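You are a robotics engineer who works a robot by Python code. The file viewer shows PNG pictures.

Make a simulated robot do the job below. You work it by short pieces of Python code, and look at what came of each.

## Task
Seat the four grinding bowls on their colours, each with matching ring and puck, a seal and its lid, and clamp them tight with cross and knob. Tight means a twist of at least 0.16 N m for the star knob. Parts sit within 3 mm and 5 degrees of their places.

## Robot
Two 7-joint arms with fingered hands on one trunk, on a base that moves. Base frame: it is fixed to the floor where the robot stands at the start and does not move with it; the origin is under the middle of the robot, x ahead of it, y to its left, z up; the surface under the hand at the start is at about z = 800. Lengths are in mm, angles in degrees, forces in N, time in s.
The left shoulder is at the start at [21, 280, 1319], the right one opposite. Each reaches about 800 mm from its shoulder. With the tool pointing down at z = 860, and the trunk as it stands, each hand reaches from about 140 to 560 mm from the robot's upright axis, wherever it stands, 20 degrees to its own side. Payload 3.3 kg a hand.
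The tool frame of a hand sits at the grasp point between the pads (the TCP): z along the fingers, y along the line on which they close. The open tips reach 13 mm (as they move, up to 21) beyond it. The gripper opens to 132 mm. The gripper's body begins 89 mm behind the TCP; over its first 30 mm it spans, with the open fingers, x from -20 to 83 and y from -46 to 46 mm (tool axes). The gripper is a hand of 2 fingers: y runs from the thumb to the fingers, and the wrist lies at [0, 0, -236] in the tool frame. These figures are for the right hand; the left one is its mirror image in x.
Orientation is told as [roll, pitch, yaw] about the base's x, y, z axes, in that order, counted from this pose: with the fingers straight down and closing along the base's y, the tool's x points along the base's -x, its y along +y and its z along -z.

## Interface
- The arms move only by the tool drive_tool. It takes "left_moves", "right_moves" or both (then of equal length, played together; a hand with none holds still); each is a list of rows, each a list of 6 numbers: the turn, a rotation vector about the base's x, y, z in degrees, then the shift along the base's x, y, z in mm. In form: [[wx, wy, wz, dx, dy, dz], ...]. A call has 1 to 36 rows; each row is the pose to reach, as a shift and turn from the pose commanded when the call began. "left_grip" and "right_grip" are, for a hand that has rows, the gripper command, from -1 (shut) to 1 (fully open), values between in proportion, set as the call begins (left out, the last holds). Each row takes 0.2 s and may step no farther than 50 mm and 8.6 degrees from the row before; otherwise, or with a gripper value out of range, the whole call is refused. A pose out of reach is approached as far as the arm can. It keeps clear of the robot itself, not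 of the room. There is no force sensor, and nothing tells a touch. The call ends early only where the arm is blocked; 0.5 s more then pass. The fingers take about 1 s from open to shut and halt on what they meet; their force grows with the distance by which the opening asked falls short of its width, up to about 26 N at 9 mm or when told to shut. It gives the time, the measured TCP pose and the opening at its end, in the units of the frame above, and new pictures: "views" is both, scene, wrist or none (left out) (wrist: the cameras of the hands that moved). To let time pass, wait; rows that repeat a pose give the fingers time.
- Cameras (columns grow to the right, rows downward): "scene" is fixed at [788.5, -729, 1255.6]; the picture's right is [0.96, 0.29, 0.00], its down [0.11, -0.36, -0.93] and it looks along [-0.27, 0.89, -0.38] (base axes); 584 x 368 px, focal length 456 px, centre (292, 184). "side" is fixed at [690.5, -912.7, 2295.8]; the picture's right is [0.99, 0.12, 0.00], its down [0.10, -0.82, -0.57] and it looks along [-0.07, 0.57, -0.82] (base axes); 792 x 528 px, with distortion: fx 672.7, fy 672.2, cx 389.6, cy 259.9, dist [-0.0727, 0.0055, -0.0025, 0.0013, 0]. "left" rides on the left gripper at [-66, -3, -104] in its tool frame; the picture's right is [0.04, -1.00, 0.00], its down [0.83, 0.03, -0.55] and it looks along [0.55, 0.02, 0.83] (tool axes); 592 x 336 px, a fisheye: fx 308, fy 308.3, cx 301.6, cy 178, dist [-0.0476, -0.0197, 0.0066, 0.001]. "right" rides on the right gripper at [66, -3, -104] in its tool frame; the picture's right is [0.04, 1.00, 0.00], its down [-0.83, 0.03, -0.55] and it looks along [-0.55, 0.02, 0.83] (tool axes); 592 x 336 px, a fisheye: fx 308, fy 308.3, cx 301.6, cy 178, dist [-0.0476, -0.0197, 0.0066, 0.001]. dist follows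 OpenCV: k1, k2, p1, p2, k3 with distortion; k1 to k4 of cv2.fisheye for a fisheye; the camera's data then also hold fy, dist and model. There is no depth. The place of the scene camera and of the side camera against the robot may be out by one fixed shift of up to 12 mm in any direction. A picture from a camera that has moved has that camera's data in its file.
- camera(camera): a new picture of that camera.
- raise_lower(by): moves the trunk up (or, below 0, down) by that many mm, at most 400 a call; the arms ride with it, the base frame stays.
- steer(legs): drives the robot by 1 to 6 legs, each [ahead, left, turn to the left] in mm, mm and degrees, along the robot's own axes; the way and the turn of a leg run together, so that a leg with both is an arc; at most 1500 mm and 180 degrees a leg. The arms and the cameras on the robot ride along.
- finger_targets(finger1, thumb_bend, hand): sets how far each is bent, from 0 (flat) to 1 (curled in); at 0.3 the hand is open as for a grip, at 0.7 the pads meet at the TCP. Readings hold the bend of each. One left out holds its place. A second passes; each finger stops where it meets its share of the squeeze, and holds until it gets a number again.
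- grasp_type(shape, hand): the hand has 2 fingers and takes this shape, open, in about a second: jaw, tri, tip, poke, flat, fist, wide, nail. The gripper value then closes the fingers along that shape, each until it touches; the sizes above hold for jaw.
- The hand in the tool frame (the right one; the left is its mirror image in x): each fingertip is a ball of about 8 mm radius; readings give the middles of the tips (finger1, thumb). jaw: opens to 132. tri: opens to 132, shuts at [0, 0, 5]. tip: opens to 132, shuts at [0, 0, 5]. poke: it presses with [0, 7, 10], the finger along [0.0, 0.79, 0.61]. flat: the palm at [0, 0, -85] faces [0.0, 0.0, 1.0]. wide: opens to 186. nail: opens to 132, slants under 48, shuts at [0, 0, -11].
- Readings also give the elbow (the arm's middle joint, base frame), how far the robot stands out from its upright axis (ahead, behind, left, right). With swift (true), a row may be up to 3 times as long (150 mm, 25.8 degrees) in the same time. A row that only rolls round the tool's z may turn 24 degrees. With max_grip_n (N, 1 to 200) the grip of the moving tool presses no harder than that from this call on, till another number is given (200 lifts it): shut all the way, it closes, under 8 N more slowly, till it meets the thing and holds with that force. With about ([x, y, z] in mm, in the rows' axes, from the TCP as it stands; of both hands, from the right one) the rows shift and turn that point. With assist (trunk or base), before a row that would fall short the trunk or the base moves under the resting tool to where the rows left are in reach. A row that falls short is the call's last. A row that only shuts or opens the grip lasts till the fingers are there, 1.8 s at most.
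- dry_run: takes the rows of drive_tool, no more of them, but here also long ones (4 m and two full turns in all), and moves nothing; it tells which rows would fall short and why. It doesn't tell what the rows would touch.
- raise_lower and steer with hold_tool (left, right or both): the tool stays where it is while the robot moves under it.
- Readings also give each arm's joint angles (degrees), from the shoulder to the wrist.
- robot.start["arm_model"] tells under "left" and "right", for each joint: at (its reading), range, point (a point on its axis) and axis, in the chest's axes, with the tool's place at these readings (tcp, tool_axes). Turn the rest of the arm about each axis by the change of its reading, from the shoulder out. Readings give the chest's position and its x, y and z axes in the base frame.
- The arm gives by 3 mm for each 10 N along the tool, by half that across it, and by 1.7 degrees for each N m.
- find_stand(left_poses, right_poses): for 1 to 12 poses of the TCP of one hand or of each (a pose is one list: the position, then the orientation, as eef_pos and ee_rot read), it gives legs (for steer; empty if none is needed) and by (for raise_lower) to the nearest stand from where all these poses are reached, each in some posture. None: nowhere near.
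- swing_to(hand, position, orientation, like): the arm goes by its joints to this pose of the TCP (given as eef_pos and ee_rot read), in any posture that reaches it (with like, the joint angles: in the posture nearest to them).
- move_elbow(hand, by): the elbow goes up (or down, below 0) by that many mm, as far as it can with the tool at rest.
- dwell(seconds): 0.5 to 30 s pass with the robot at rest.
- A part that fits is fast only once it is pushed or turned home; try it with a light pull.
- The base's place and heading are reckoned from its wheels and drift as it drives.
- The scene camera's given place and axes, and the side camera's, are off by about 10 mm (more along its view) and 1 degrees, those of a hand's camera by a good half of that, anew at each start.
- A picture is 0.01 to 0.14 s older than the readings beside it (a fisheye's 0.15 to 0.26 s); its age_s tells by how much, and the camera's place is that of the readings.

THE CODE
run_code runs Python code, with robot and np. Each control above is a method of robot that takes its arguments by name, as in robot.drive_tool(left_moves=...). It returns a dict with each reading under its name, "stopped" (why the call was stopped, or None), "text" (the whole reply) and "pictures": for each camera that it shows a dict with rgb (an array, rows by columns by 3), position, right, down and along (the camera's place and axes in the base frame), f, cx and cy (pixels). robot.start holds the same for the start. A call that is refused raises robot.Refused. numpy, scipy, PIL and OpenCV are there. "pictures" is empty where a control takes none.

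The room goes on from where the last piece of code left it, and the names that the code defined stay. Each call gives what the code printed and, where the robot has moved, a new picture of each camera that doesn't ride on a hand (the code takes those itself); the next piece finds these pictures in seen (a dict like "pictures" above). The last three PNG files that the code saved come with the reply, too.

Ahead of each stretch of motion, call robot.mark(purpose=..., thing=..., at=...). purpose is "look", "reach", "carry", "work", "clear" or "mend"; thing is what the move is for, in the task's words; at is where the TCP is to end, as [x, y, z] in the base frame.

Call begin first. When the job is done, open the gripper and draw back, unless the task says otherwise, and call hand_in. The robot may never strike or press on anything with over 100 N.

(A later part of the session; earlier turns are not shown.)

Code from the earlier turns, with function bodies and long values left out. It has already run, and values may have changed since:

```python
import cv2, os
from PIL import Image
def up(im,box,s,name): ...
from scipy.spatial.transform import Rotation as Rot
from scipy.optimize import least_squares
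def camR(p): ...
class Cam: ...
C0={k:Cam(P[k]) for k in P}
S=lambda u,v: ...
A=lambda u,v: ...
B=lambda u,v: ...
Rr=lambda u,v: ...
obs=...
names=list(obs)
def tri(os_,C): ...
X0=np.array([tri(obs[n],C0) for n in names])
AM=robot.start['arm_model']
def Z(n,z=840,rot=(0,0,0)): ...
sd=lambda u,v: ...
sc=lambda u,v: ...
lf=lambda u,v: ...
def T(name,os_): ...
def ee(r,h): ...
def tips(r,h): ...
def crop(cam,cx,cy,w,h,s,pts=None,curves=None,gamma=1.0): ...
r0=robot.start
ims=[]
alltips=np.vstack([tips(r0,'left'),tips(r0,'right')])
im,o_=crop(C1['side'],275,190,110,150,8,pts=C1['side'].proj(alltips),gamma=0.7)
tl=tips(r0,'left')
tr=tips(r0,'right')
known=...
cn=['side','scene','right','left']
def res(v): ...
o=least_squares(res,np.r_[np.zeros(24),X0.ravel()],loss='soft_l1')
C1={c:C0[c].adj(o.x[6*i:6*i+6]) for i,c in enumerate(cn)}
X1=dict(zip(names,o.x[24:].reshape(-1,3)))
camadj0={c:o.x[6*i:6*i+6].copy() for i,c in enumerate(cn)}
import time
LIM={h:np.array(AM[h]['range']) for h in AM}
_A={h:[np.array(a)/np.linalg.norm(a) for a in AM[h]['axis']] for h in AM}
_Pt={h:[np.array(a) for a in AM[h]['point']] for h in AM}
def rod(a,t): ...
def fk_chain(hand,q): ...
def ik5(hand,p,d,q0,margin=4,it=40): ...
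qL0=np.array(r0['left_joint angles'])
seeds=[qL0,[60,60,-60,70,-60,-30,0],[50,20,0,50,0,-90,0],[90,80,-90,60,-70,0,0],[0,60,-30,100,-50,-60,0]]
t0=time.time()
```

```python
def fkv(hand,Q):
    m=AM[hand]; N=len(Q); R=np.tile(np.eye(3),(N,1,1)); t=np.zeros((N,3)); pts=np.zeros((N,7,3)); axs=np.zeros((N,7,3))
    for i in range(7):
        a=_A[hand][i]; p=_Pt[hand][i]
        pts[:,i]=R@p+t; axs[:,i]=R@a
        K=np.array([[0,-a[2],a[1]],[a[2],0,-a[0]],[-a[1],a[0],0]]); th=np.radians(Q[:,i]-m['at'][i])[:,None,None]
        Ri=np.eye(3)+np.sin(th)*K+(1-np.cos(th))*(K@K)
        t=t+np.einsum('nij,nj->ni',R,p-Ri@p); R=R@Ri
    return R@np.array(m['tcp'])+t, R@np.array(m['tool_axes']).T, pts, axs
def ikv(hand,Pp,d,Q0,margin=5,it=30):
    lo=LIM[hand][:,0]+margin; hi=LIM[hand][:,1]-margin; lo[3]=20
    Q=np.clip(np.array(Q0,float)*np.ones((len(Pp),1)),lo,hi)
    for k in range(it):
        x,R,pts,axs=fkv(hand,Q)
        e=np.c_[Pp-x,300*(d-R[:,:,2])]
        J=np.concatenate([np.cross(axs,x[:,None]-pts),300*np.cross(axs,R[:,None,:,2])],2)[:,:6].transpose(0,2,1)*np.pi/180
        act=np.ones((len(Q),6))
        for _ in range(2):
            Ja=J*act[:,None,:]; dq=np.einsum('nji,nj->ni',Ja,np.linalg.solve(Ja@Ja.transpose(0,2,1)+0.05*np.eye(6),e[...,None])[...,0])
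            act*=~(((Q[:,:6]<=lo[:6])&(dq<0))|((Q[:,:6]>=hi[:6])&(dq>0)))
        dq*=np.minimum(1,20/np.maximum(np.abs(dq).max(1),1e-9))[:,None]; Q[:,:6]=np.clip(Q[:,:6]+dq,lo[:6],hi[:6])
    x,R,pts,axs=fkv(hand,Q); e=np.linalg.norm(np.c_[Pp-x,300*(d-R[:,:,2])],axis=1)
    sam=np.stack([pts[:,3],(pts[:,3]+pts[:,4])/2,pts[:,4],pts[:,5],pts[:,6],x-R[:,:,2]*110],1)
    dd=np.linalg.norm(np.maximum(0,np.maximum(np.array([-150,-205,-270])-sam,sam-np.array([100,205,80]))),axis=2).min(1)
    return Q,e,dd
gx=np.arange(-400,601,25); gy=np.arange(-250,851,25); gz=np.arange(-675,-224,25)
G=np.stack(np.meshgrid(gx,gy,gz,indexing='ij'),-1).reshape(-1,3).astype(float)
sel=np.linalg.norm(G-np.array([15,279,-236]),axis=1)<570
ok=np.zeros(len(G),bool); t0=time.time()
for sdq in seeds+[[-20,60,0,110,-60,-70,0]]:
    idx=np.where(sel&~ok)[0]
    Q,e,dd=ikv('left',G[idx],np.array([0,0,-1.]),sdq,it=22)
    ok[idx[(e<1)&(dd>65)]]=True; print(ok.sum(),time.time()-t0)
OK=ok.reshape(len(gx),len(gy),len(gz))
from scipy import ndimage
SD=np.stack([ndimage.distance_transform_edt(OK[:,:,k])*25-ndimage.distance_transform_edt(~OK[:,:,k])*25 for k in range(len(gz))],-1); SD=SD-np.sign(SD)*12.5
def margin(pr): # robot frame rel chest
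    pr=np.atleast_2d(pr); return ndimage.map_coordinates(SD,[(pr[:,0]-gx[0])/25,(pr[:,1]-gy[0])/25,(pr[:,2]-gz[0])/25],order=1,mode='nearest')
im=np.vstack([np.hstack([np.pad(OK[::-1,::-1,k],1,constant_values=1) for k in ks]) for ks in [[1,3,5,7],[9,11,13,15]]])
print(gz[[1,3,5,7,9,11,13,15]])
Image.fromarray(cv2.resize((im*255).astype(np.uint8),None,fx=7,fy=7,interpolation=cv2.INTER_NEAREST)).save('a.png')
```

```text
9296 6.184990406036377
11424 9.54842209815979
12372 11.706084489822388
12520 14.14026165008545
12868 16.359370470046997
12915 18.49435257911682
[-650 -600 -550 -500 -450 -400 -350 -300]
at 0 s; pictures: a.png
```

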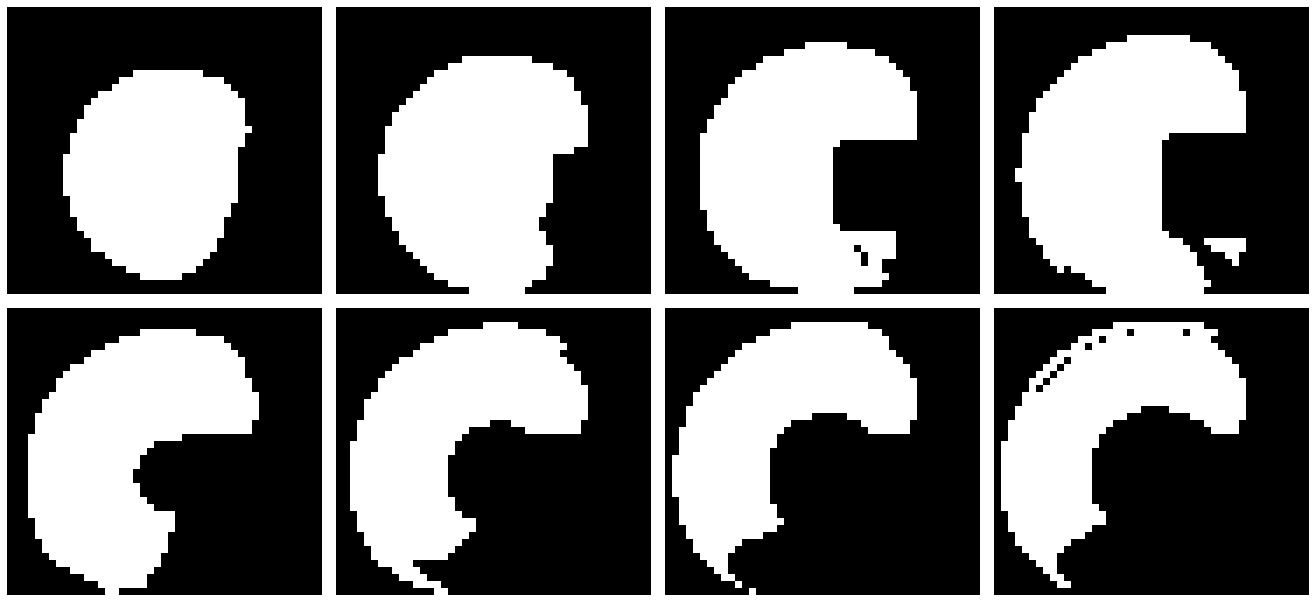

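```python
hc=np.array([472.5,-58.]); ha=np.radians(-6.3)
ux=np.array([np.cos(ha),np.sin(ha)]); uy=np.array([-np.sin(ha),np.cos(ha)])
seat0={'A':hc-61*ux+61*uy,'N':hc-61*ux-61*uy,'S':hc+61*ux+61*uy,'Z':hc+61*ux-61*uy}
def torob(Pw,b):
    c,s=np.cos(np.radians(b[2])),np.sin(np.radians(b[2])); d=np.atleast_2d(Pw)-np.array([b[0],b[1],b[3]])
    return np.c_[c*d[:,0]+s*d[:,1]-4,-s*d[:,0]+c*d[:,1],d[:,2]]
def rsq(p,h,r): # dist to rounded square
    q=np.abs(p)-(h-r); return np.linalg.norm(np.maximum(q,0),axis=-1)+np.minimum(q.max(-1),0)-r
edge=np.array([[317.5+78.6*t,-197.5+712.5*t,0] for t in np.linspace(0,1,60)])
wall=np.array([[x,572-0.11*x,0] for x in range(-300,700,15)])
legs_=np.array([[365,-170,0],[435,472,0]])
def room(b):
    b=[*b[:3],0]
    return rsq(torob(edge,b)[:,:2],103,20).min(), rsq(torob(wall,b)[:,:2],265,90).min(), rsq(torob(legs_,b)[:,:2],265,90).min()-35
parts=[n for n in X1 if n[:4] in('bowl','ring','puck','seal') or n[:3]=='lid' or n in('cross','knob')]
Hs=np.arange(1180,1481,20)
def pm(n,b):
    p=X1[n]; 
    if n in('cross','knob'): tg=[[*hc,880],[*hc,935]]
    elif n[:4]=='seal': tg=[[*seat0[k],z] for k in 'ANSZ' for z in (860,900)]
    else: tg=[[*seat0[n[-1]],z] for z in (840,905)]
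    pts=np.array([[p[0],p[1],812],[p[0],p[1],880]]+tg)
    pr=torob(pts,[*b,0]); allp=(pr[None]-np.c_[0*Hs,0*Hs,Hs][:,None]).reshape(-1,3)
    return margin(allp).reshape(len(Hs),-1).min(1)
out=[]
far=[n for n in parts if n not in('bowlZ','bowlS')]
for th in range(-100,-29,10):
    for bx in range(140,261,10):
        for by in range(60,261,20):
            rm=room([bx,by,th])
            if rm[0]<20 or rm[1]<20 or rm[2]<15: continue
            M={n:pm(n,[bx,by,th]) for n in parts}
            out.append((min(M[n].max() for n in far),min(M[n].max() for n in far if n not in('lidS','lidA','seal4')),bx,by,th,np.round(rm),M))
out.sort(key=lambda t:-t[0])
for o_ in out[:12]: print(np.round(o_[:5]),o_[5])
out.sort(key=lambda t:-t[1]); print()
for o_ in out[:12]: print(np.round(o_[:5]),o_[5])
out.sort(key=lambda t:-t[0])
print('      ',Hs)
for n in parts: print('%6s'%n,out[0][6][n].round().astype(int))
```

```text
[ 16.  16. 200. 160. -80.] [32. 84. 21.]
[ 14.  14. 190. 160. -80.] [42. 86. 28.]
[ 11.  11. 180. 160. -80.] [52. 87. 34.]
[ 10.  10. 170. 180. -90.] [76. 92. 26.]
[  8.   8. 180. 180. -90.] [66. 91. 20.]
[   7.    7.  190.  200. -100.] [63. 77. 16.]
[  6.   6. 170. 160. -90.] [ 74. 112.  27.]
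[  6.   6. 200. 140. -70.] [21. 87. 44.]
[  5.   5. 170. 140. -80.] [ 60. 108.  35.]
[   5.    5.  180.  200. -100.] [72. 78. 19.]
[  4.   4. 160. 180. -90.] [86. 93. 32.]
[  4.   4. 180. 140. -80.] [ 50. 107.  33.]

[ 16.  16. 200. 160. -80.] [32. 84. 21.]
[ 14.  14. 190. 160. -80.] [42. 86. 28.]
[ 11.  11. 180. 160. -80.] [52. 87. 34.]
[ 10.  10. 170. 180. -90.] [76. 92. 26.]
[  8.   8. 180. 180. -90.] [66. 91. 20.]
[   7.    7.  190.  200. -100.] [63. 77. 16.]
[  6.   6. 170. 160. -90.] [ 74. 112.  27.]
[  6.   6. 200. 140. -70.] [21. 87. 44.]
[  5.   5. 170. 140. -80.] [ 60. 108.  35.]
[   5.    5.  180.  200. -100.] [72. 78. 19.]
[  4.   4. 160. 180. -90.] [86. 93. 32.]
[  4.   4. 180. 140. -80.] [ 50. 107.  33.]
       [1180 1200 1220 1240 1260 1280 1300 1320 1340 1360 1380 1400 1420 1440
 1460 1480]
 cross [ -4  -4   2  13  21  21  36  47  56  54  40  26  13  -1 -20 -44]
 seal1 [-46 -46 -37 -29 -21 -10   4  17  20  20  20  20  20  35  63  84]
 seal2 [-46 -46 -37 -29 -21 -10   4  17  20  20  20  20  20  35  37  14]
 seal3 [-46 -46 -37 -29 -21 -10   4  17  20  20  20  20  17   5 -12 -30]
 seal4 [-126 -109 -105  -91  -63  -34    4   17   20   20   20   20   20   35
   63   84]
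  knob [-75 -73 -59 -50 -45 -25  -5  16  56  82  93  96  96  96  96 116]
 puckS [-46 -42 -29 -20 -15   4   7  22  50  82  93  93  93 100 124 119]
 puckZ [  64   58   53   51   38   34   22   10    3  -11  -23  -34  -47  -68
  -91 -111]
 puckN [ 24  24  39  49  54  74  94 115 137 137 137 137 128 113  94  74]
 puckA [-46 -46 -39 -31 -23 -13   0  13  20  20  20  20  20  30  41  22]
 ringA [-110  -96  -91  -84  -72  -57  -30   -2   20   20   20   20   20   30
   54   91]
 ringZ [  7   7  22  32  37  57  77 102 143 156 149 139 124 104  84  64]
 ringN [ 64  65  71  80  89  97 115 130 128 115 103  89  73  57  38  19]
 ringS [-46 -42 -29 -20 -15   4   7  22  50  82  93  93  93 100 100  78]
 bowlZ [-174 -162 -150 -143 -138 -121 -116 -103  -84  -63  -47  -47  -47  -14
   54   64]
 bowlS [-186 -167 -162 -152 -127  -88  -49   -8   14   14   14   14   14   35
   81  140]
 bowlN [ 64  65  71  80  89  97 115 114 100  96  78  59  42  29   2 -20]
 bowlA [-46 -46 -39 -31 -23 -13   0  13  20  14   0 -14 -27 -42 -65 -84]
  lidN [  -6   16   12    6  -10  -13  -20  -30  -38  -45  -61  -83 -102 -117
 -133 -158]
  lidZ [  48   43   43   40   20   18    5   -7  -10  -30  -32  -45  -65  -85
 -105 -125]
  lidS [-152 -147 -136 -123 -111 -102  -83  -52  -13   35   93   93   93  100
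  124  181]
  lidA [-79 -68 -66 -57 -41 -26  -2  13  20  20  20  20  20  30  54  91]
at 0 s; pictures: none, as the robot has not moved
```

```python
def dry_sim(b,pts):
    # b=(bx,by,th,h); pts: list of (x,y,z,yaw_world)
    p0=np.array(r0['left_eef_pos']); rows=[]
    for x,y,z,yw in pts:
        pr=torob([x,y,z],b)[0]+np.array(r0['chest position'])
        rows.append([0,0,yw-b[2],*(pr-p0)])
    r=robot.dry_run(left_moves=np.round(rows,2).tolist()); return r
def cyc(n,k,y1=0,y2=0,zp=815,zt=900,zs=845):
    p=X1[n]; s=seat0[k] if k in seat0 else hc
    return [(*seat0['S'],930,y1),(p[0],p[1],zt,y1),(p[0],p[1],zp,y1),(p[0],p[1],zt,y1),(s[0],s[1],zt+20,y2),(s[0],s[1],zs,y2),(s[0],s[1],zt+20,y2)]
r=dry_sim((200,160,-80,1300),cyc('bowlN','N')); print(r)
for n,k,h in [('bowlA','A',1300),('lidN','N',1200),('lidZ','Z',1220),('puckZ','Z',1240),('lidS','S',1400),('lidA','A',1380),('seal4','A',1380),('ringA','A',1380),('knob','-',1380),('cross','-',1340),('bowlZ','Z',1470),('bowlS','S',1470)]:
    r=dry_sim((200,160,-80,h),cyc(n,k)); print(n,h,r['text'])
```

```text
{'stopped': None, 'text': 'every row is in reach\nleft fingertips at the last pose, as now bent (base frame): [[231.0, 168.0, 935.0], [378.0, 143.0, 935.0]]', 'every row is in reach': '', 'left fingertips at the last pose, as now bent (base frame)': [[231.0, 168.0, 935.0], [378.0, 143.0, 935.0]], 'pictures': {}}
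bowlA 1300 every row is in reach
left fingertips at the last pose, as now bent (base frame): [[114.0, 203.0, 935.0], [261.0, 177.0, 935.0]]
lidN 1200 left hand would fall short: row 1, 2, 3, 4 (row 1: joint 3, 4 at its end (1 is at the shoulder); short by 63.0 mm and 32.0 degrees; another posture of the arm reaches the last pose; with assist the robot looks for a place from which the rows are in reach)
left fingertips at the last pose, as now bent (base frame): [[231.0, 168.0, 1035.0], [378.0, 143.0, 1035.0]]
lidZ 1220 left hand would fall short: row 1, 2, 3, 4, 5 (row 1: joint 3, 4 at its end (1 is at the shoulder); short by 68.0 mm and 32.0 degrees; another posture of the arm reaches the last pose; with assist the robot looks for a place from which the rows are in reach)
left fingertips at the last pose, as now bent (base frame): [[265.0, 285.0, 1015.0], [412.0, 260.0, 1015.0]]
puckZ 1240 left hand would fall short: row 1, 2, 3, 4, 5 (row 1: joint 3, 4 at its end (1 is at the shoulder); short by 72.0 mm and 32.0 degrees; another posture of the arm reaches the last pose; with assist the robot looks for a place from which the rows are in reach)
left fingertips at the last pose, as now bent (base frame): [[265.0, 285.0, 995.0], [412.0, 260.0, 995.0]]
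lidS 1400 every row is in reach
left fingertips at the last pose, as now bent (base frame): [[148.0, 320.0, 835.0], [295.0, 294.0, 835.0]]
lidA 1380 left hand would fall short: row 5 (row 5: joint 4 at its end (1 is at the shoulder); short by 186.0 mm and 0.0 degrees; another posture of the arm reaches the last pose; with assist the robot looks for a place from which the rows are in reach)
left fingertips at the last pose, as now bent (base frame): [[114.0, 203.0, 855.0], [261.0, 177.0, 855.0]]
seal4 1380 left hand would fall short: row 5 (row 5: joint 5, 7 at its end (1 is at the shoulder); short by 300.0 mm and 0.0 degrees; another posture of the arm reaches the last pose; with assist the robot looks for a place from which the rows are in reach)
left fingertips at the last pose, as now bent (base frame): [[114.0, 203.0, 855.0], [261.0, 177.0, 855.0]]
ringA 1380 every row is in reach
left fingertips at the last pose, as now bent (base frame): [[114.0, 203.0, 855.0], [261.0, 177.0, 855.0]]
knob 1380 every row is in reach
left fingertips at the last pose, as now bent (base frame): [[190.0, 244.0, 855.0], [336.0, 218.0, 855.0]]
cross 1340 every row is in reach
left fingertips at the last pose, as now bent (base frame): [[190.0, 244.0, 895.0], [336.0, 218.0, 895.0]]
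bowlZ 1470 every row is in reach
left fingertips at the last pose, as now bent (base frame): [[265.0, 285.0, 765.0], [412.0, 260.0, 765.0]]
bowlS 1470 every row is in reach
left fingertips at the last pose, as now bent (base frame): [[148.0, 320.0, 765.0], [295.0, 294.0, 765.0]]
at 0 s; pictures: scene, side
```

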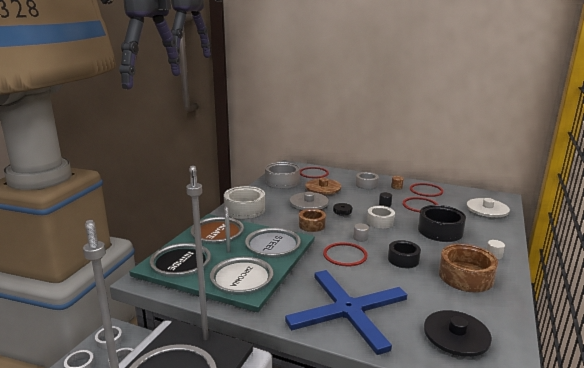

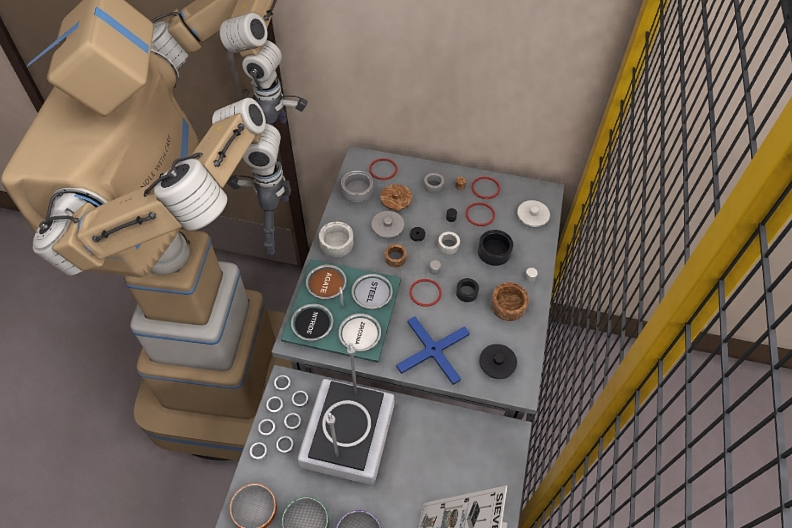

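```python
def boxedges(c,hx,hy,z0,z1,ang=-6.3):
    a=np.radians(ang); u=np.array([np.cos(a),np.sin(a)]); v=np.array([-np.sin(a),np.cos(a)])
    out=[]
    for sx in(-1,1):
        for sy in(-1,1):
            p=np.array(c)+sx*hx*u+sy*hy*v; out.append(np.array([[*p,z] for z in np.linspace(z0,z1,60)]))
    return out
t00=X1['t00'][:2]; t01=X1['t01'][:2]
L1=t00+55*ux+55*uy; L2=t01+55*ux-55*uy; print(L1,L2)
E=boxedges(L1,20,20,0,770)+boxedges(L2,20,20,0,770)
im,_=crop(C1['right'],350,40,300,80,5,curves=[C1['right'].proj(e) for e in E],gamma=0.5)
im2,_=crop(C1['right'],350,40,300,80,5,gamma=0.5)
Image.fromarray(np.vstack([im,im2])).save('a.png')
im,_=crop(C1['scene'],160,310,120,70,10,curves=[C1['scene'].proj(e) for e in E[:4]],gamma=0.6); Image.fromarray(im).save('b.png')
im,_=crop(C1['left'],290,40,300,80,5,curves=[C1['left'].proj(e) for e in E],gamma=0.5); Image.fromarray(im).save('c.png')
```

```text
[ 378.21425547 -148.81964713] [444.77883812 454.28036204]
at 0 s; pictures: a.png, b.png, c.png
```

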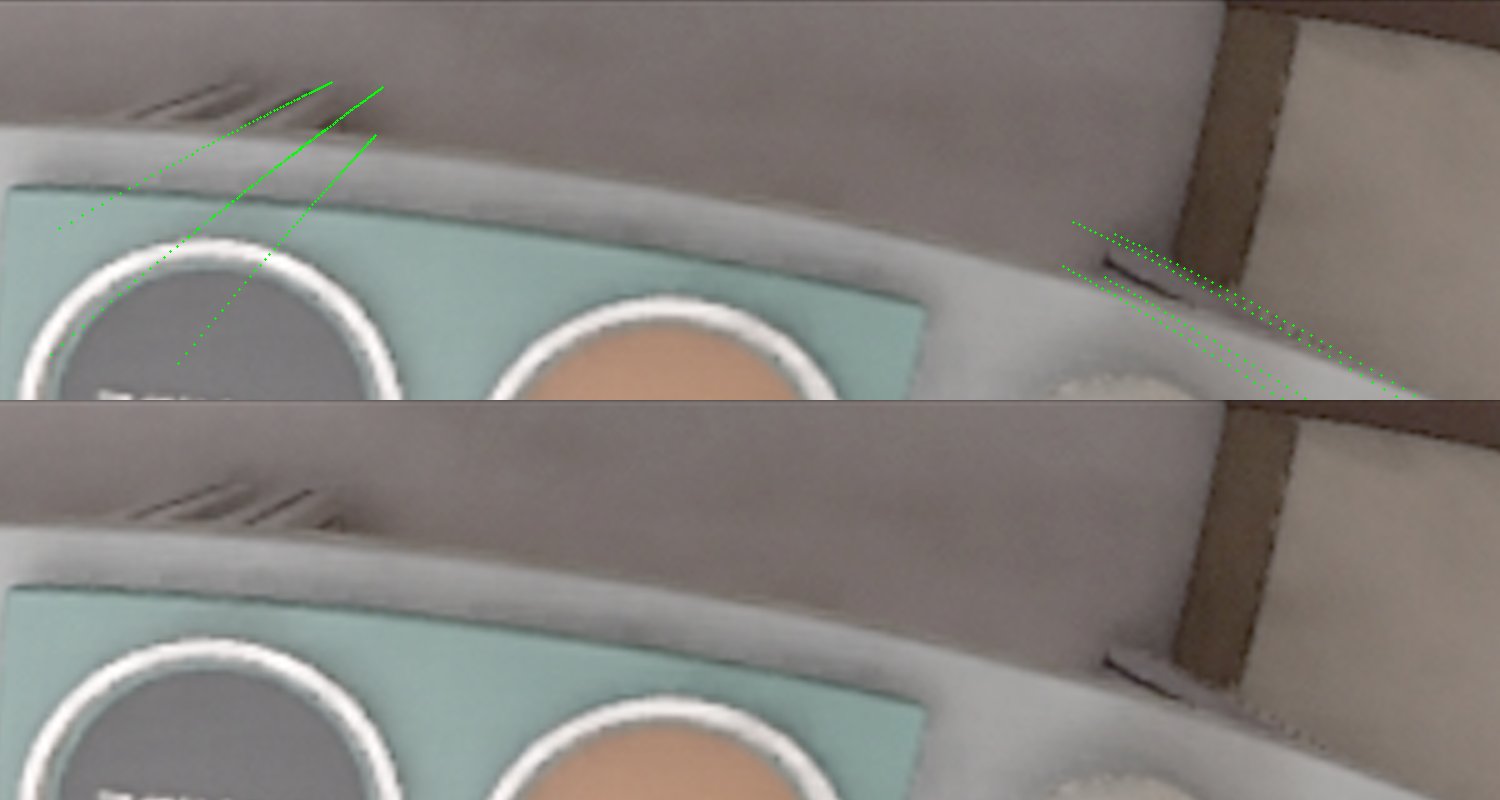

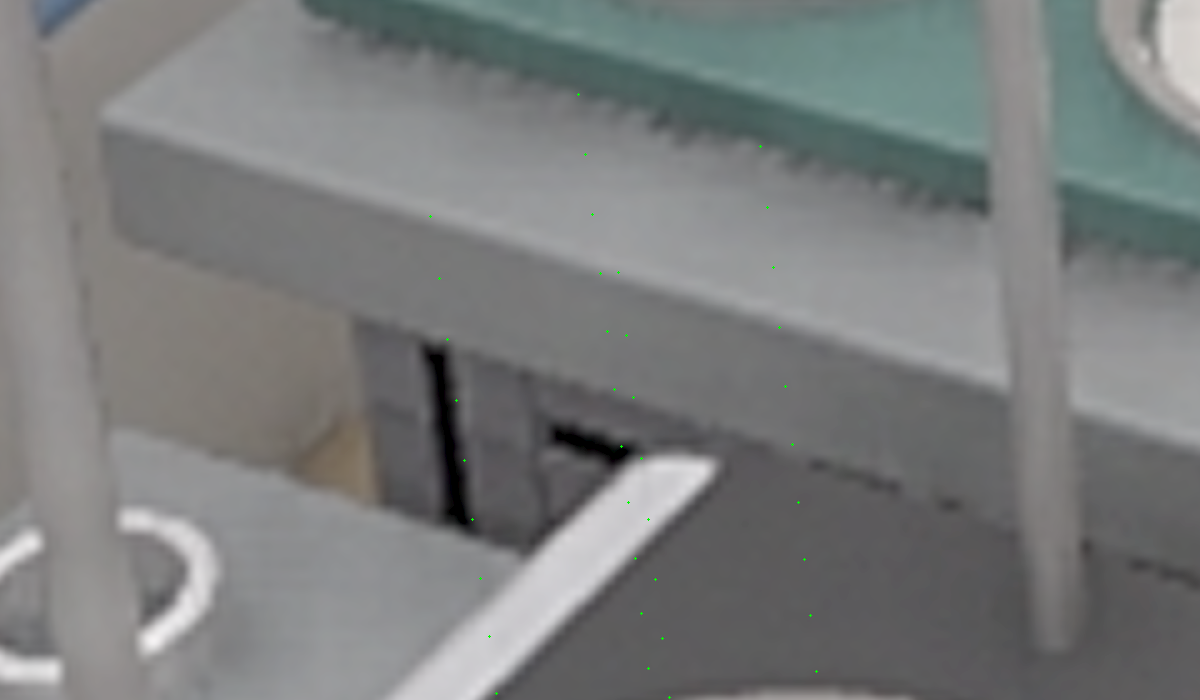

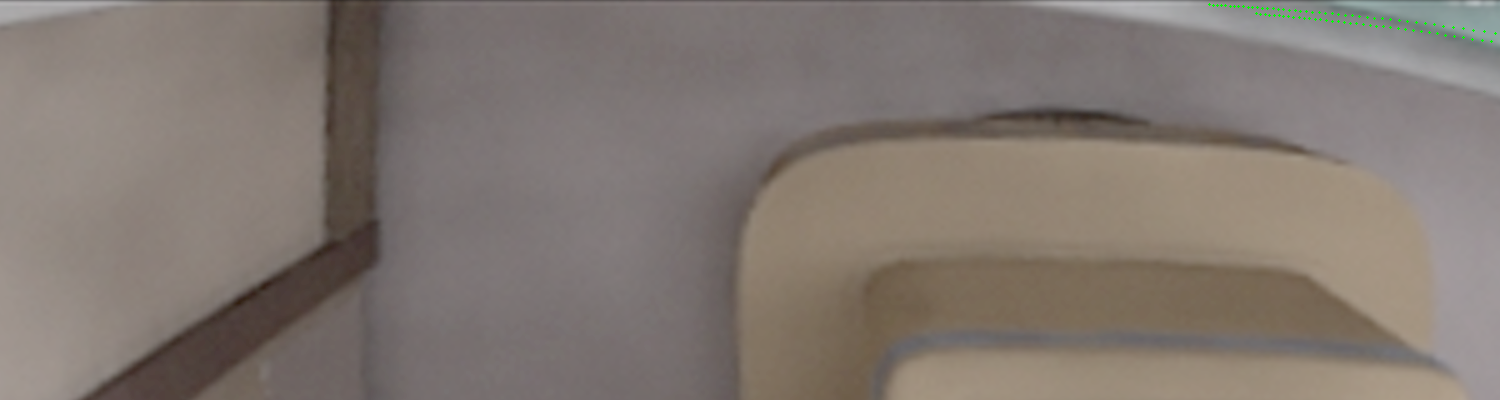

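```python
legs_=np.array([[382,-178,0],[455,485,0]])
out=[]
for th in range(-100,-59,5):
    for bx in range(160,251,10):
        for by in range(120,241,15):
            rm=room([bx,by,th])
            if rm[0]<25 or rm[1]<30 or rm[2]<20: continue
            M={n:pm(n,[bx,by,th]) for n in parts}
            out.append((min(M[n].max() for n in far),min(M[n][Hs<=1400].max() for n in far if n!='lidN'),M['lidN'].max(),bx,by,th,np.round(rm),M))
out.sort(key=lambda t:-t[0])
for o_ in out[:10]: print(np.round(o_[:6]),o_[6])
out.sort(key=lambda t:-t[1]); print()
for o_ in out[:10]: print(np.round(o_[:6]),o_[6])
```

```text
[ 23.  23.  24. 200. 180. -85.] [40. 76. 28.]
[ 22.  22.  30. 210. 180. -85.] [30. 75. 22.]
[ 18.  18.  22. 190. 195. -90.] [58. 75. 24.]
[ 18.  23.  18. 190. 180. -85.] [50. 77. 34.]
[  15.   15.   30.  200.  210. -100.] [54. 66. 22.]
[ 14.  24.  14. 200. 165. -80.] [33. 80. 40.]
[ 13.  13.  14. 180. 150. -80.] [51. 97. 54.]
[  13.   13.   27.  190.  210. -100.] [64. 67. 26.]
[ 13.  13.  28. 190. 195. -95.] [65. 89. 30.]
[ 12.  12.  21. 180. 195. -95.] [75. 90. 35.]

[-39.  31. -39. 200. 195. -70.] [27. 32. 39.]
[-19.  30. -19. 200. 195. -75.] [31. 40. 28.]
[  6.  29.   6. 200. 180. -80.] [34. 65. 30.]
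[  9.  28.   9. 190. 195. -85.] [51. 62. 23.]
[ -4.  27.  -4. 190. 195. -80.] [46. 51. 28.]
[-44.  26. -44. 190. 195. -70.] [37. 33. 49.]
[ -1.  25.  -1. 200. 165. -75.] [28. 70. 45.]
[-25.  25. -25. 190. 195. -75.] [41. 41. 36.]
[-11.  24. -11. 200. 180. -75.] [29. 55. 36.]
[-32.  24. -32. 180. 195. -75.] [51. 42. 45.]
at 0 s; pictures: none, as the robot has not moved
```

```python
out=[]
for th in range(-85,-14,10):
    for bx in range(-20,161,20):
        for by in range(-40,201,20):
            rm=room([bx,by,th])
            if rm[0]<60 or rm[1]<40 or rm[2]<40: continue
            M={n:pm(n,[bx,by,th]) for n in ['bowlZ','bowlS']}
            m=np.minimum(M['bowlZ'],M['bowlS'])
            out.append((m[Hs==1320][0],m[Hs==1360][0],bx,by,th,np.round(rm)))
for th in range(-85,-14,10):
    L=sorted([o_ for o_ in out if o_[4]==th],key=lambda t:-t[0])
    for o_ in L[:3]: print(np.round(o_[:5]),o_[5])
```

```text
[ 61.  64. -20.   0. -85.] [239. 279.  88.]
[ 60.  66.   0.   0. -85.] [219. 277.  68.]
[ 59.  84. -20.  20. -85.] [241. 259.  90.]
[ 69.  80. -20. -40. -75.] [224. 298.  62.]
[ 57.  97. -20. -20. -75.] [226. 278.  64.]
[ 54.  88.   0. -40. -75.] [204. 295.  42.]
[ 56.  31. -20. 120. -65.] [234. 124. 144.]
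[ 56. 116. -20. -40. -65.] [217. 284.  50.]
[ 53.  42. -20. 100. -65.] [232. 144. 128.]
[ 66.  59. -20.  20. -55.] [220. 217.  93.]
[ 66.  46. -20.  40. -55.] [222. 197. 107.]
[ 64.  91. -20. -40. -55.] [213. 277.  56.]
[ 75.  64.   0. -40. -45.] [193. 275.  64.]
[ 70.  50.   0. -20. -45.] [195. 255.  78.]
[ 70.  50. -20. -40. -45.] [213. 277.  78.]
[ 64.  48.  40. -40. -35.] [157. 278.  55.]
[ 56.  36.  40. -20. -35.] [159. 258.  67.]
[ 55.  33.  60.   0. -35.] [141. 236.  62.]
[ 36.  12.  60. -40. -25.] [144. 291.  46.]
[ 24.  -3.  40. -40. -25.] [164. 293.  64.]
[ 23.   3.  60. -20. -25.] [146. 271.  55.]
[-16. -29.  60. -40. -15.] [155. 313.  43.]
[-25. -38.  40. -40. -15.] [175. 315.  62.]
[-31. -46.  60. -20. -15.] [157. 293.  48.]
at 0 s; pictures: none, as the robot has not moved
```

```python
LOG=[]
def leg_to(r,x,y,th):
    x0,y0,t0_=r['robot x, y, heading']; dt=np.radians(th-t0_); a=np.radians(t0_)+dt/2
    d=np.array([x-x0,y-y0]); k=1 if abs(dt)<1e-6 else (dt/2)/np.sin(dt/2)
    return [float(k*(np.cos(a)*d[0]+np.sin(a)*d[1])),float(k*(-np.sin(a)*d[0]+np.cos(a)*d[1])),float(th-t0_)]
lg=leg_to(r0,40,0,-40); print(lg)
robot.mark(purpose='reach',thing='zirconia grinding bowl',at=[421,146,831])
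last=robot.steer(legs=[lg]); print(last['text'])
```

```text
[37.950437081942354, 10.303886621589625, -39.5]
time: 2.4
left_eef_pos: [382.5, -46.4, 1137.5]
left_ee_rot: [-0.1, 0.2, -41.1]
left_finger_gap: 131.9
left_shape: jaw
left_bend: [0.3, 0.3]
left_fingertips: [[0.5, 74.3, 5.0], [-0.3, -74.5, 4.7]]
left_joint angles: [118.6, 29.7, -91.3, 130.0, -83.5, 26.9, -78.4]
left_elbow: [492.9, 130.6, 1443.1]
right_eef_pos: [266.6, -262.3, 1131.5]
right_ee_rot: [-0.1, 0.1, -41.3]
right_finger_gap: 132.0
right_shape: jaw
right_bend: [0.3, 0.3]
right_fingertips: [[-0.4, 74.6, 5.7], [0.6, -74.1, 4.5]]
right_joint angles: [118.5, -1.3, -98.8, 92.8, -79.1, 27.6, 94.6]
right_elbow: [86.2, -374.1, 1451.0]
trunk travel left (down, up): [-600.0, 161.0]
robot x, y, heading: [41.2, -0.5, -41.1]
stands out: [383.0, 306.0, 457.0, 332.0]
chest position: [44.3, -6.1, 1318.6]
chest axes: [[0.7528, -0.6583, -0.0082], [0.6583, 0.7528, -0.0009], [0.0067, -0.0047, 1.0]]
at 2 s; pictures: scene, side
```

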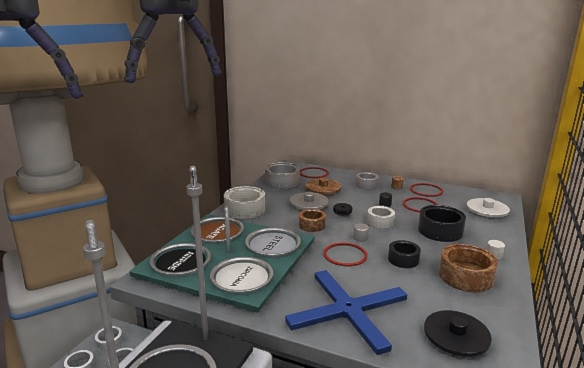

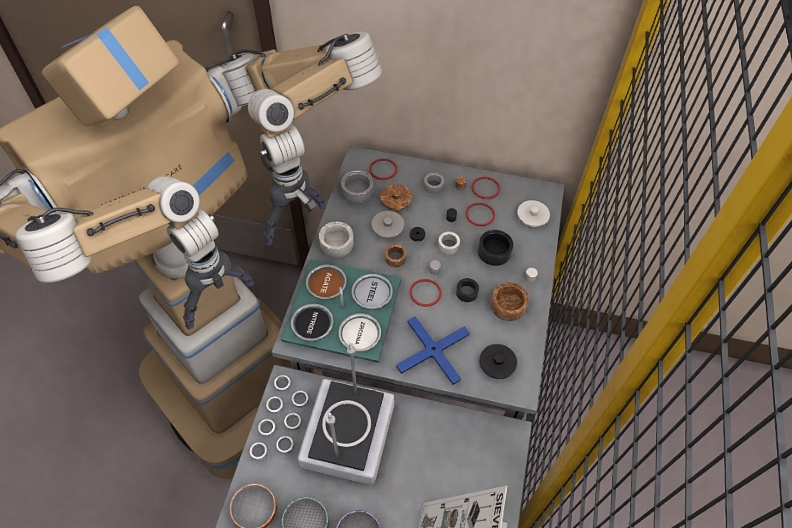

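```python
F0=np.diag([-1.,1,-1])
def Ryaw(y,lean=0,leandir=0):
    R=Rot.from_euler('z',y,degrees=True).as_matrix()@F0
    if lean: 
        a=np.radians(leandir); R=Rot.from_rotvec(np.radians(lean)*np.array([np.sin(a),-np.cos(a),0])).as_matrix()@R
    return R
def yaw_of(R): M=R@F0; return np.degrees(np.arctan2(M[1,0]-M[0,1],M[0,0]+M[1,1]))
class St: pass
st=St()
def sync(r):
    st.p,st.R=ee(r,'left'); y=yaw_of(st.R); st.yaw=y+360*np.round((getattr(st,'yaw',y)-y)/360); st.r=r
    st.tilt=np.degrees(Rot.from_matrix(st.R@Ryaw(st.yaw).T).as_rotvec())[:2]
sync(last)
def Rof(s): # state vector x,y,z,yaw,tx,ty
    return Rot.from_rotvec(np.radians([s[4],s[5],0])).as_matrix()@Ryaw(s[3])
def plan(wps,vmax=45,acc=14,blend=40,vend=4,start=None):
    # wps: (x,y,z,yaw[,tx,ty]); returns absolute states per row
    K=5.4
    s0=np.r_[st.p,st.yaw,st.tilt] if start is None else np.array(start,float)
    W=[s0]+[np.array(list(w)+[0]*(6-len(w)),float) for w in wps]
    L=lambda d: max(np.linalg.norm(d[:3]),K*np.linalg.norm(d[3:]))
    pts=[W[0]]
    for i in range(1,len(W)-1):
        a,b,c=W[i-1],W[i],W[i+1]; la,lc=L(b-a),L(c-b)
        if la<1e-6 or lc<1e-6: continue
        bl=blend[i-1] if hasattr(blend,'__len__') else blend
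        p=b+(a-b)*min(bl/la,0.5 if i>1 else 0.8); q=b+(c-b)*min(bl/lc,0.5 if i<len(W)-2 else 0.8)
        for t in np.linspace(0,1,12): pts.append((1-t)**2*p+2*t*(1-t)*b+t*t*q)
    pts.append(W[-1]); pts=np.array(pts)
    sl=np.r_[0,np.cumsum([L(d) for d in np.diff(pts,axis=0)])]; Ltot=sl[-1]
    if Ltot<1e-6: return np.array([W[-1]])
    g=np.linspace(0,Ltot,400); D=np.stack([np.interp(g,sl,pts[:,k]) for k in range(6)],1)
    ds=g[1]; T_=np.gradient(D[:,:3],ds,axis=0); w=max(1,int(12/ds)); kap=np.linalg.norm(ndimage.uniform_filter1d(np.gradient(T_,ds,axis=0),2*w+1,axis=0,mode='nearest'),axis=1)
    v=np.minimum(vmax,np.sqrt(1.3*acc/np.maximum(kap,1e-6))); v[0]=min(v[0],4); v[-1]=min(v[-1],vend)
    for i in range(1,len(v)): v[i]=min(v[i],np.sqrt(v[i-1]**2+2*acc*ds))
    for i in range(len(v)-2,-1,-1): v[i]=min(v[i],np.sqrt(v[i+1]**2+2*acc*0.7*ds))
    t=np.r_[0,np.cumsum(ds/((v[1:]+v[:-1])/2))]; n=int(np.ceil(t[-1]))
    gs=np.interp(np.arange(1,n+1)*t[-1]/n,t,g)
    return np.stack([np.interp(gs,g,D[:,k]) for k in range(6)],1)
def torows(Sx):
    rows=[]; prev=np.zeros(3)
    for s in Sx:
        rv=np.degrees(Rot.from_matrix(Rof(s)@st.R.T).as_rotvec()); n=np.linalg.norm(rv)
        if n>90:
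            alt=rv*(n-360)/n
            if np.linalg.norm(alt-prev)<np.linalg.norm(rv-prev): rv=alt
        prev=rv; rows.append([*rv,*(s[:3]-st.p)])
    return np.round(rows,3).tolist()
def dry(wps,**kw):
    Sx=plan(wps,**kw)
    if len(Sx)>36: Sx=Sx[np.round(np.linspace(0,len(Sx)-1,36)).astype(int)]
    r=robot.dry_run(left_moves=torows(Sx)); t=r['text'].split('\n')[0]
    if 'every row' not in t: print(np.round(Sx[:,:4]).astype(int).tolist())
    return t
def run(Sx,grip=None,force=None,quiet=False):
    Sx=np.atleast_2d(Sx)
    for i in range(0,len(Sx),36):
        ch=Sx[i:i+36]; kw={}
        if grip is not None and i==0: kw['left_grip']=float(grip)
        if force is not None: kw['max_grip_n']=force
        r=robot.drive_tool(left_moves=torows(ch),**kw); LOG.append(r); st.r=r
        if r['stopped']:
            print('STOPPED',r['text']); sync(r); raise RuntimeError('stopped')
        s=ch[-1]; st.p=s[:3].copy(); st.yaw=s[3]; st.tilt=s[4:6].copy(); st.R=Rof(s)
    if not quiet: show()
    return r
def show():
    r=st.r; p,R=ee(r,'left')
    print('t',r['time'],'pos',r['left_eef_pos'],'err',(p-st.p).round(1),'rot',r['left_ee_rot'],'gap',r['left_finger_gap'],'tips',r['left_fingertips'],'q',np.round(r['left_joint angles']).astype(int).tolist(),'elb',np.round(r['left_elbow']).astype(int).tolist(),'chest',r['chest position'])
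def go(wps,grip=None,force=None,check=True,**kw):
    if check:
        t=dry(wps,**kw)
        if 'every row' not in t: print(t); raise RuntimeError('dry')
    return run(plan(wps,**kw),grip,force)
def cur(): return np.r_[st.p,st.yaw,st.tilt]
def gv(w): return float(np.clip(w/66.-1,-1,1))
ADJ={k:v.copy() for k,v in camadj0.items()}
SH=[]
def snap(c='left',tag=''):
    r=robot.camera(camera=c); p=r['pictures'][c]; SH.append(dict(c=c,p=p,r=st.r,tag=tag,stand=STAND)); k=Cam(p).adj(ADJ[c]); k.id=len(SH)-1; return k
STAND='A'
for c in ['left','right','scene','side']: k=snap(c,'A0')
up(SH[0]['p']['rgb'],(0,0,592,336),2,'a.png'); up(SH[1]['p']['rgb'],(0,0,592,336),2,'b.png')
bz=X1['bowlZ']
print(dry([(450,20,1020,10),(440,110,915,70),(bz[0],bz[1],875,85),(bz[0],bz[1],831,85),(bz[0],bz[1],875,85),(520,30,950,85),(527,-125,950,85),(527,-125,847,85)],blend=10))
print(robot.camera(camera='left').keys())
```

```text
every row is in reach
dict_keys(['stopped', 'text', 'taken', 'pictures'])
at 2 s; pictures: scene, side, a.png, b.png
```

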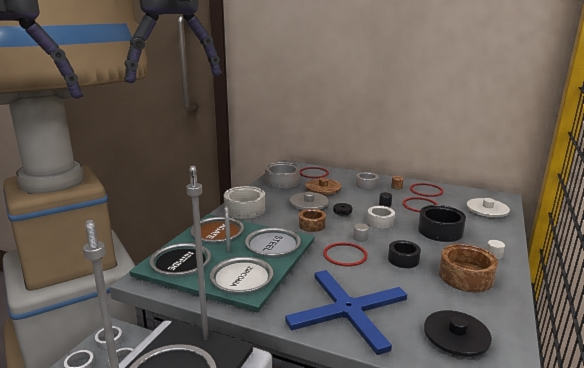

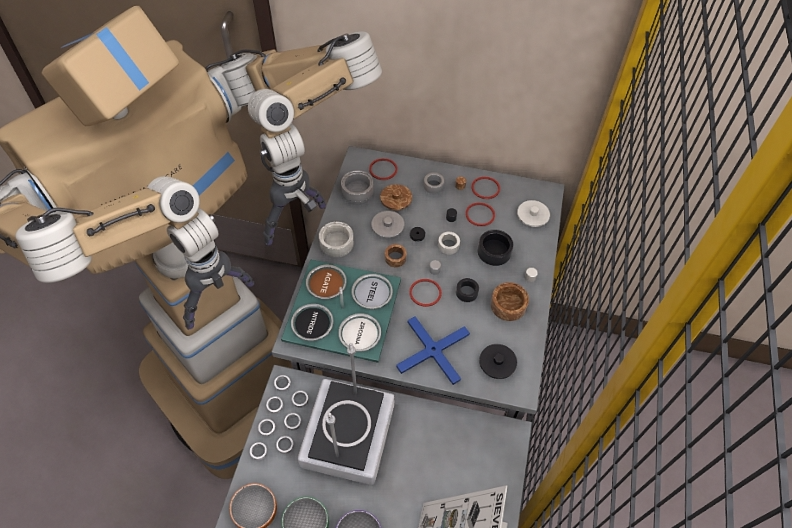

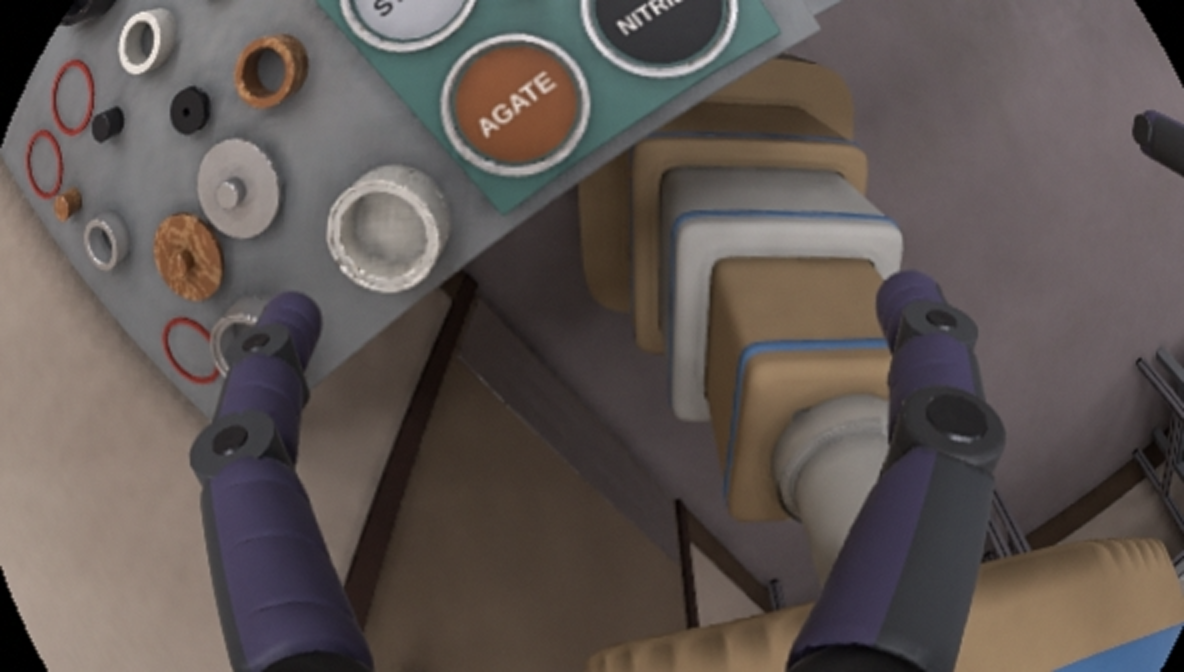

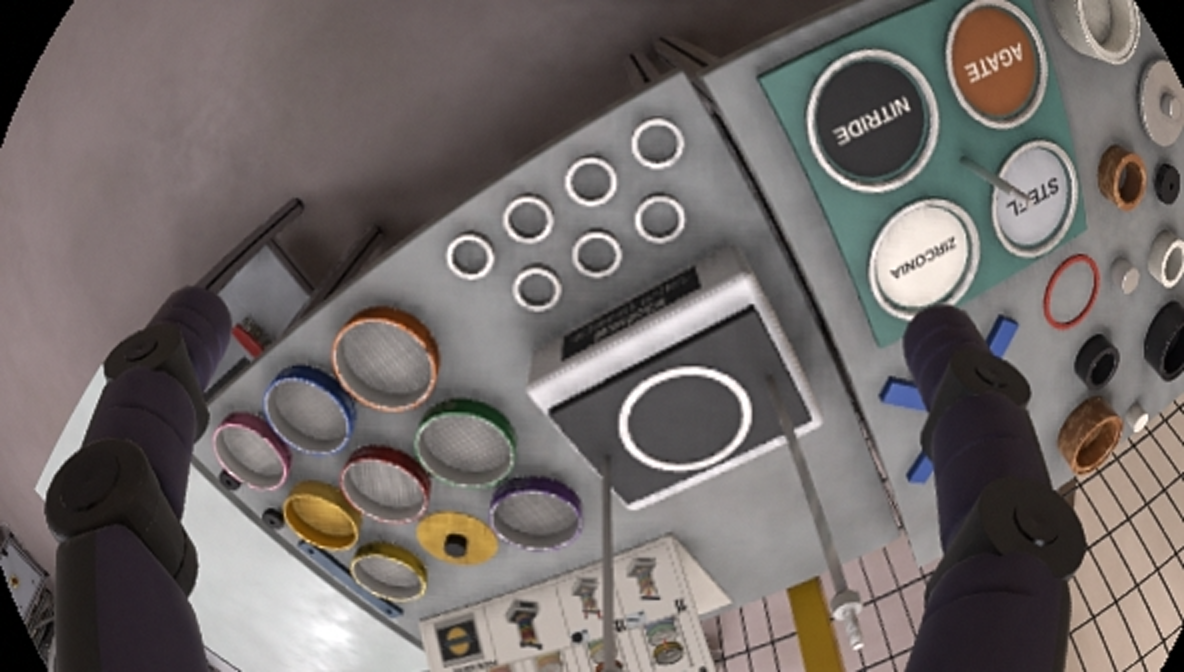

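```python
robot.mark(purpose='reach',thing='zirconia grinding bowl',at=[421,146,831])
go([(445,50,1000,25)]); k1=snap(tag='toZ1')
go([(432,125,915,75),(bz[0],bz[1],880,85)]); k2=snap(tag='hoverZ')
snap('scene','hoverZ'); snap('side','hoverZ')
up(k1.rgb,(0,0,592,336),2.5,'a.png'); up(k2.rgb,(0,0,592,336),2.5,'b.png')
```

```text
t 5.2 pos [446.0, 51.8, 999.7] err [ 1.   1.8 -0.3] rot [0.1, -0.2, 24.9] gap 131.9 tips [[0.5, 74.3, 5.0], [-0.3, -74.5, 4.7]] q [111, 50, -122, 136, -70, -2, -32] elb [524, 218, 1378] chest [44.6, -5.4, 1319.5]
t 8.6 pos [419.9, 145.9, 880.7] err [-1.3 -0.3  0.7] rot [0.4, -0.4, 84.8] gap 131.9 tips [[0.5, 74.3, 5.0], [-0.3, -74.5, 4.7]] q [80, 67, -122, 133, -60, -30, 5] elb [508, 305, 1283] chest [43.0, -4.6, 1318.7]
at 9 s; pictures: scene, side, a.png, b.png
```

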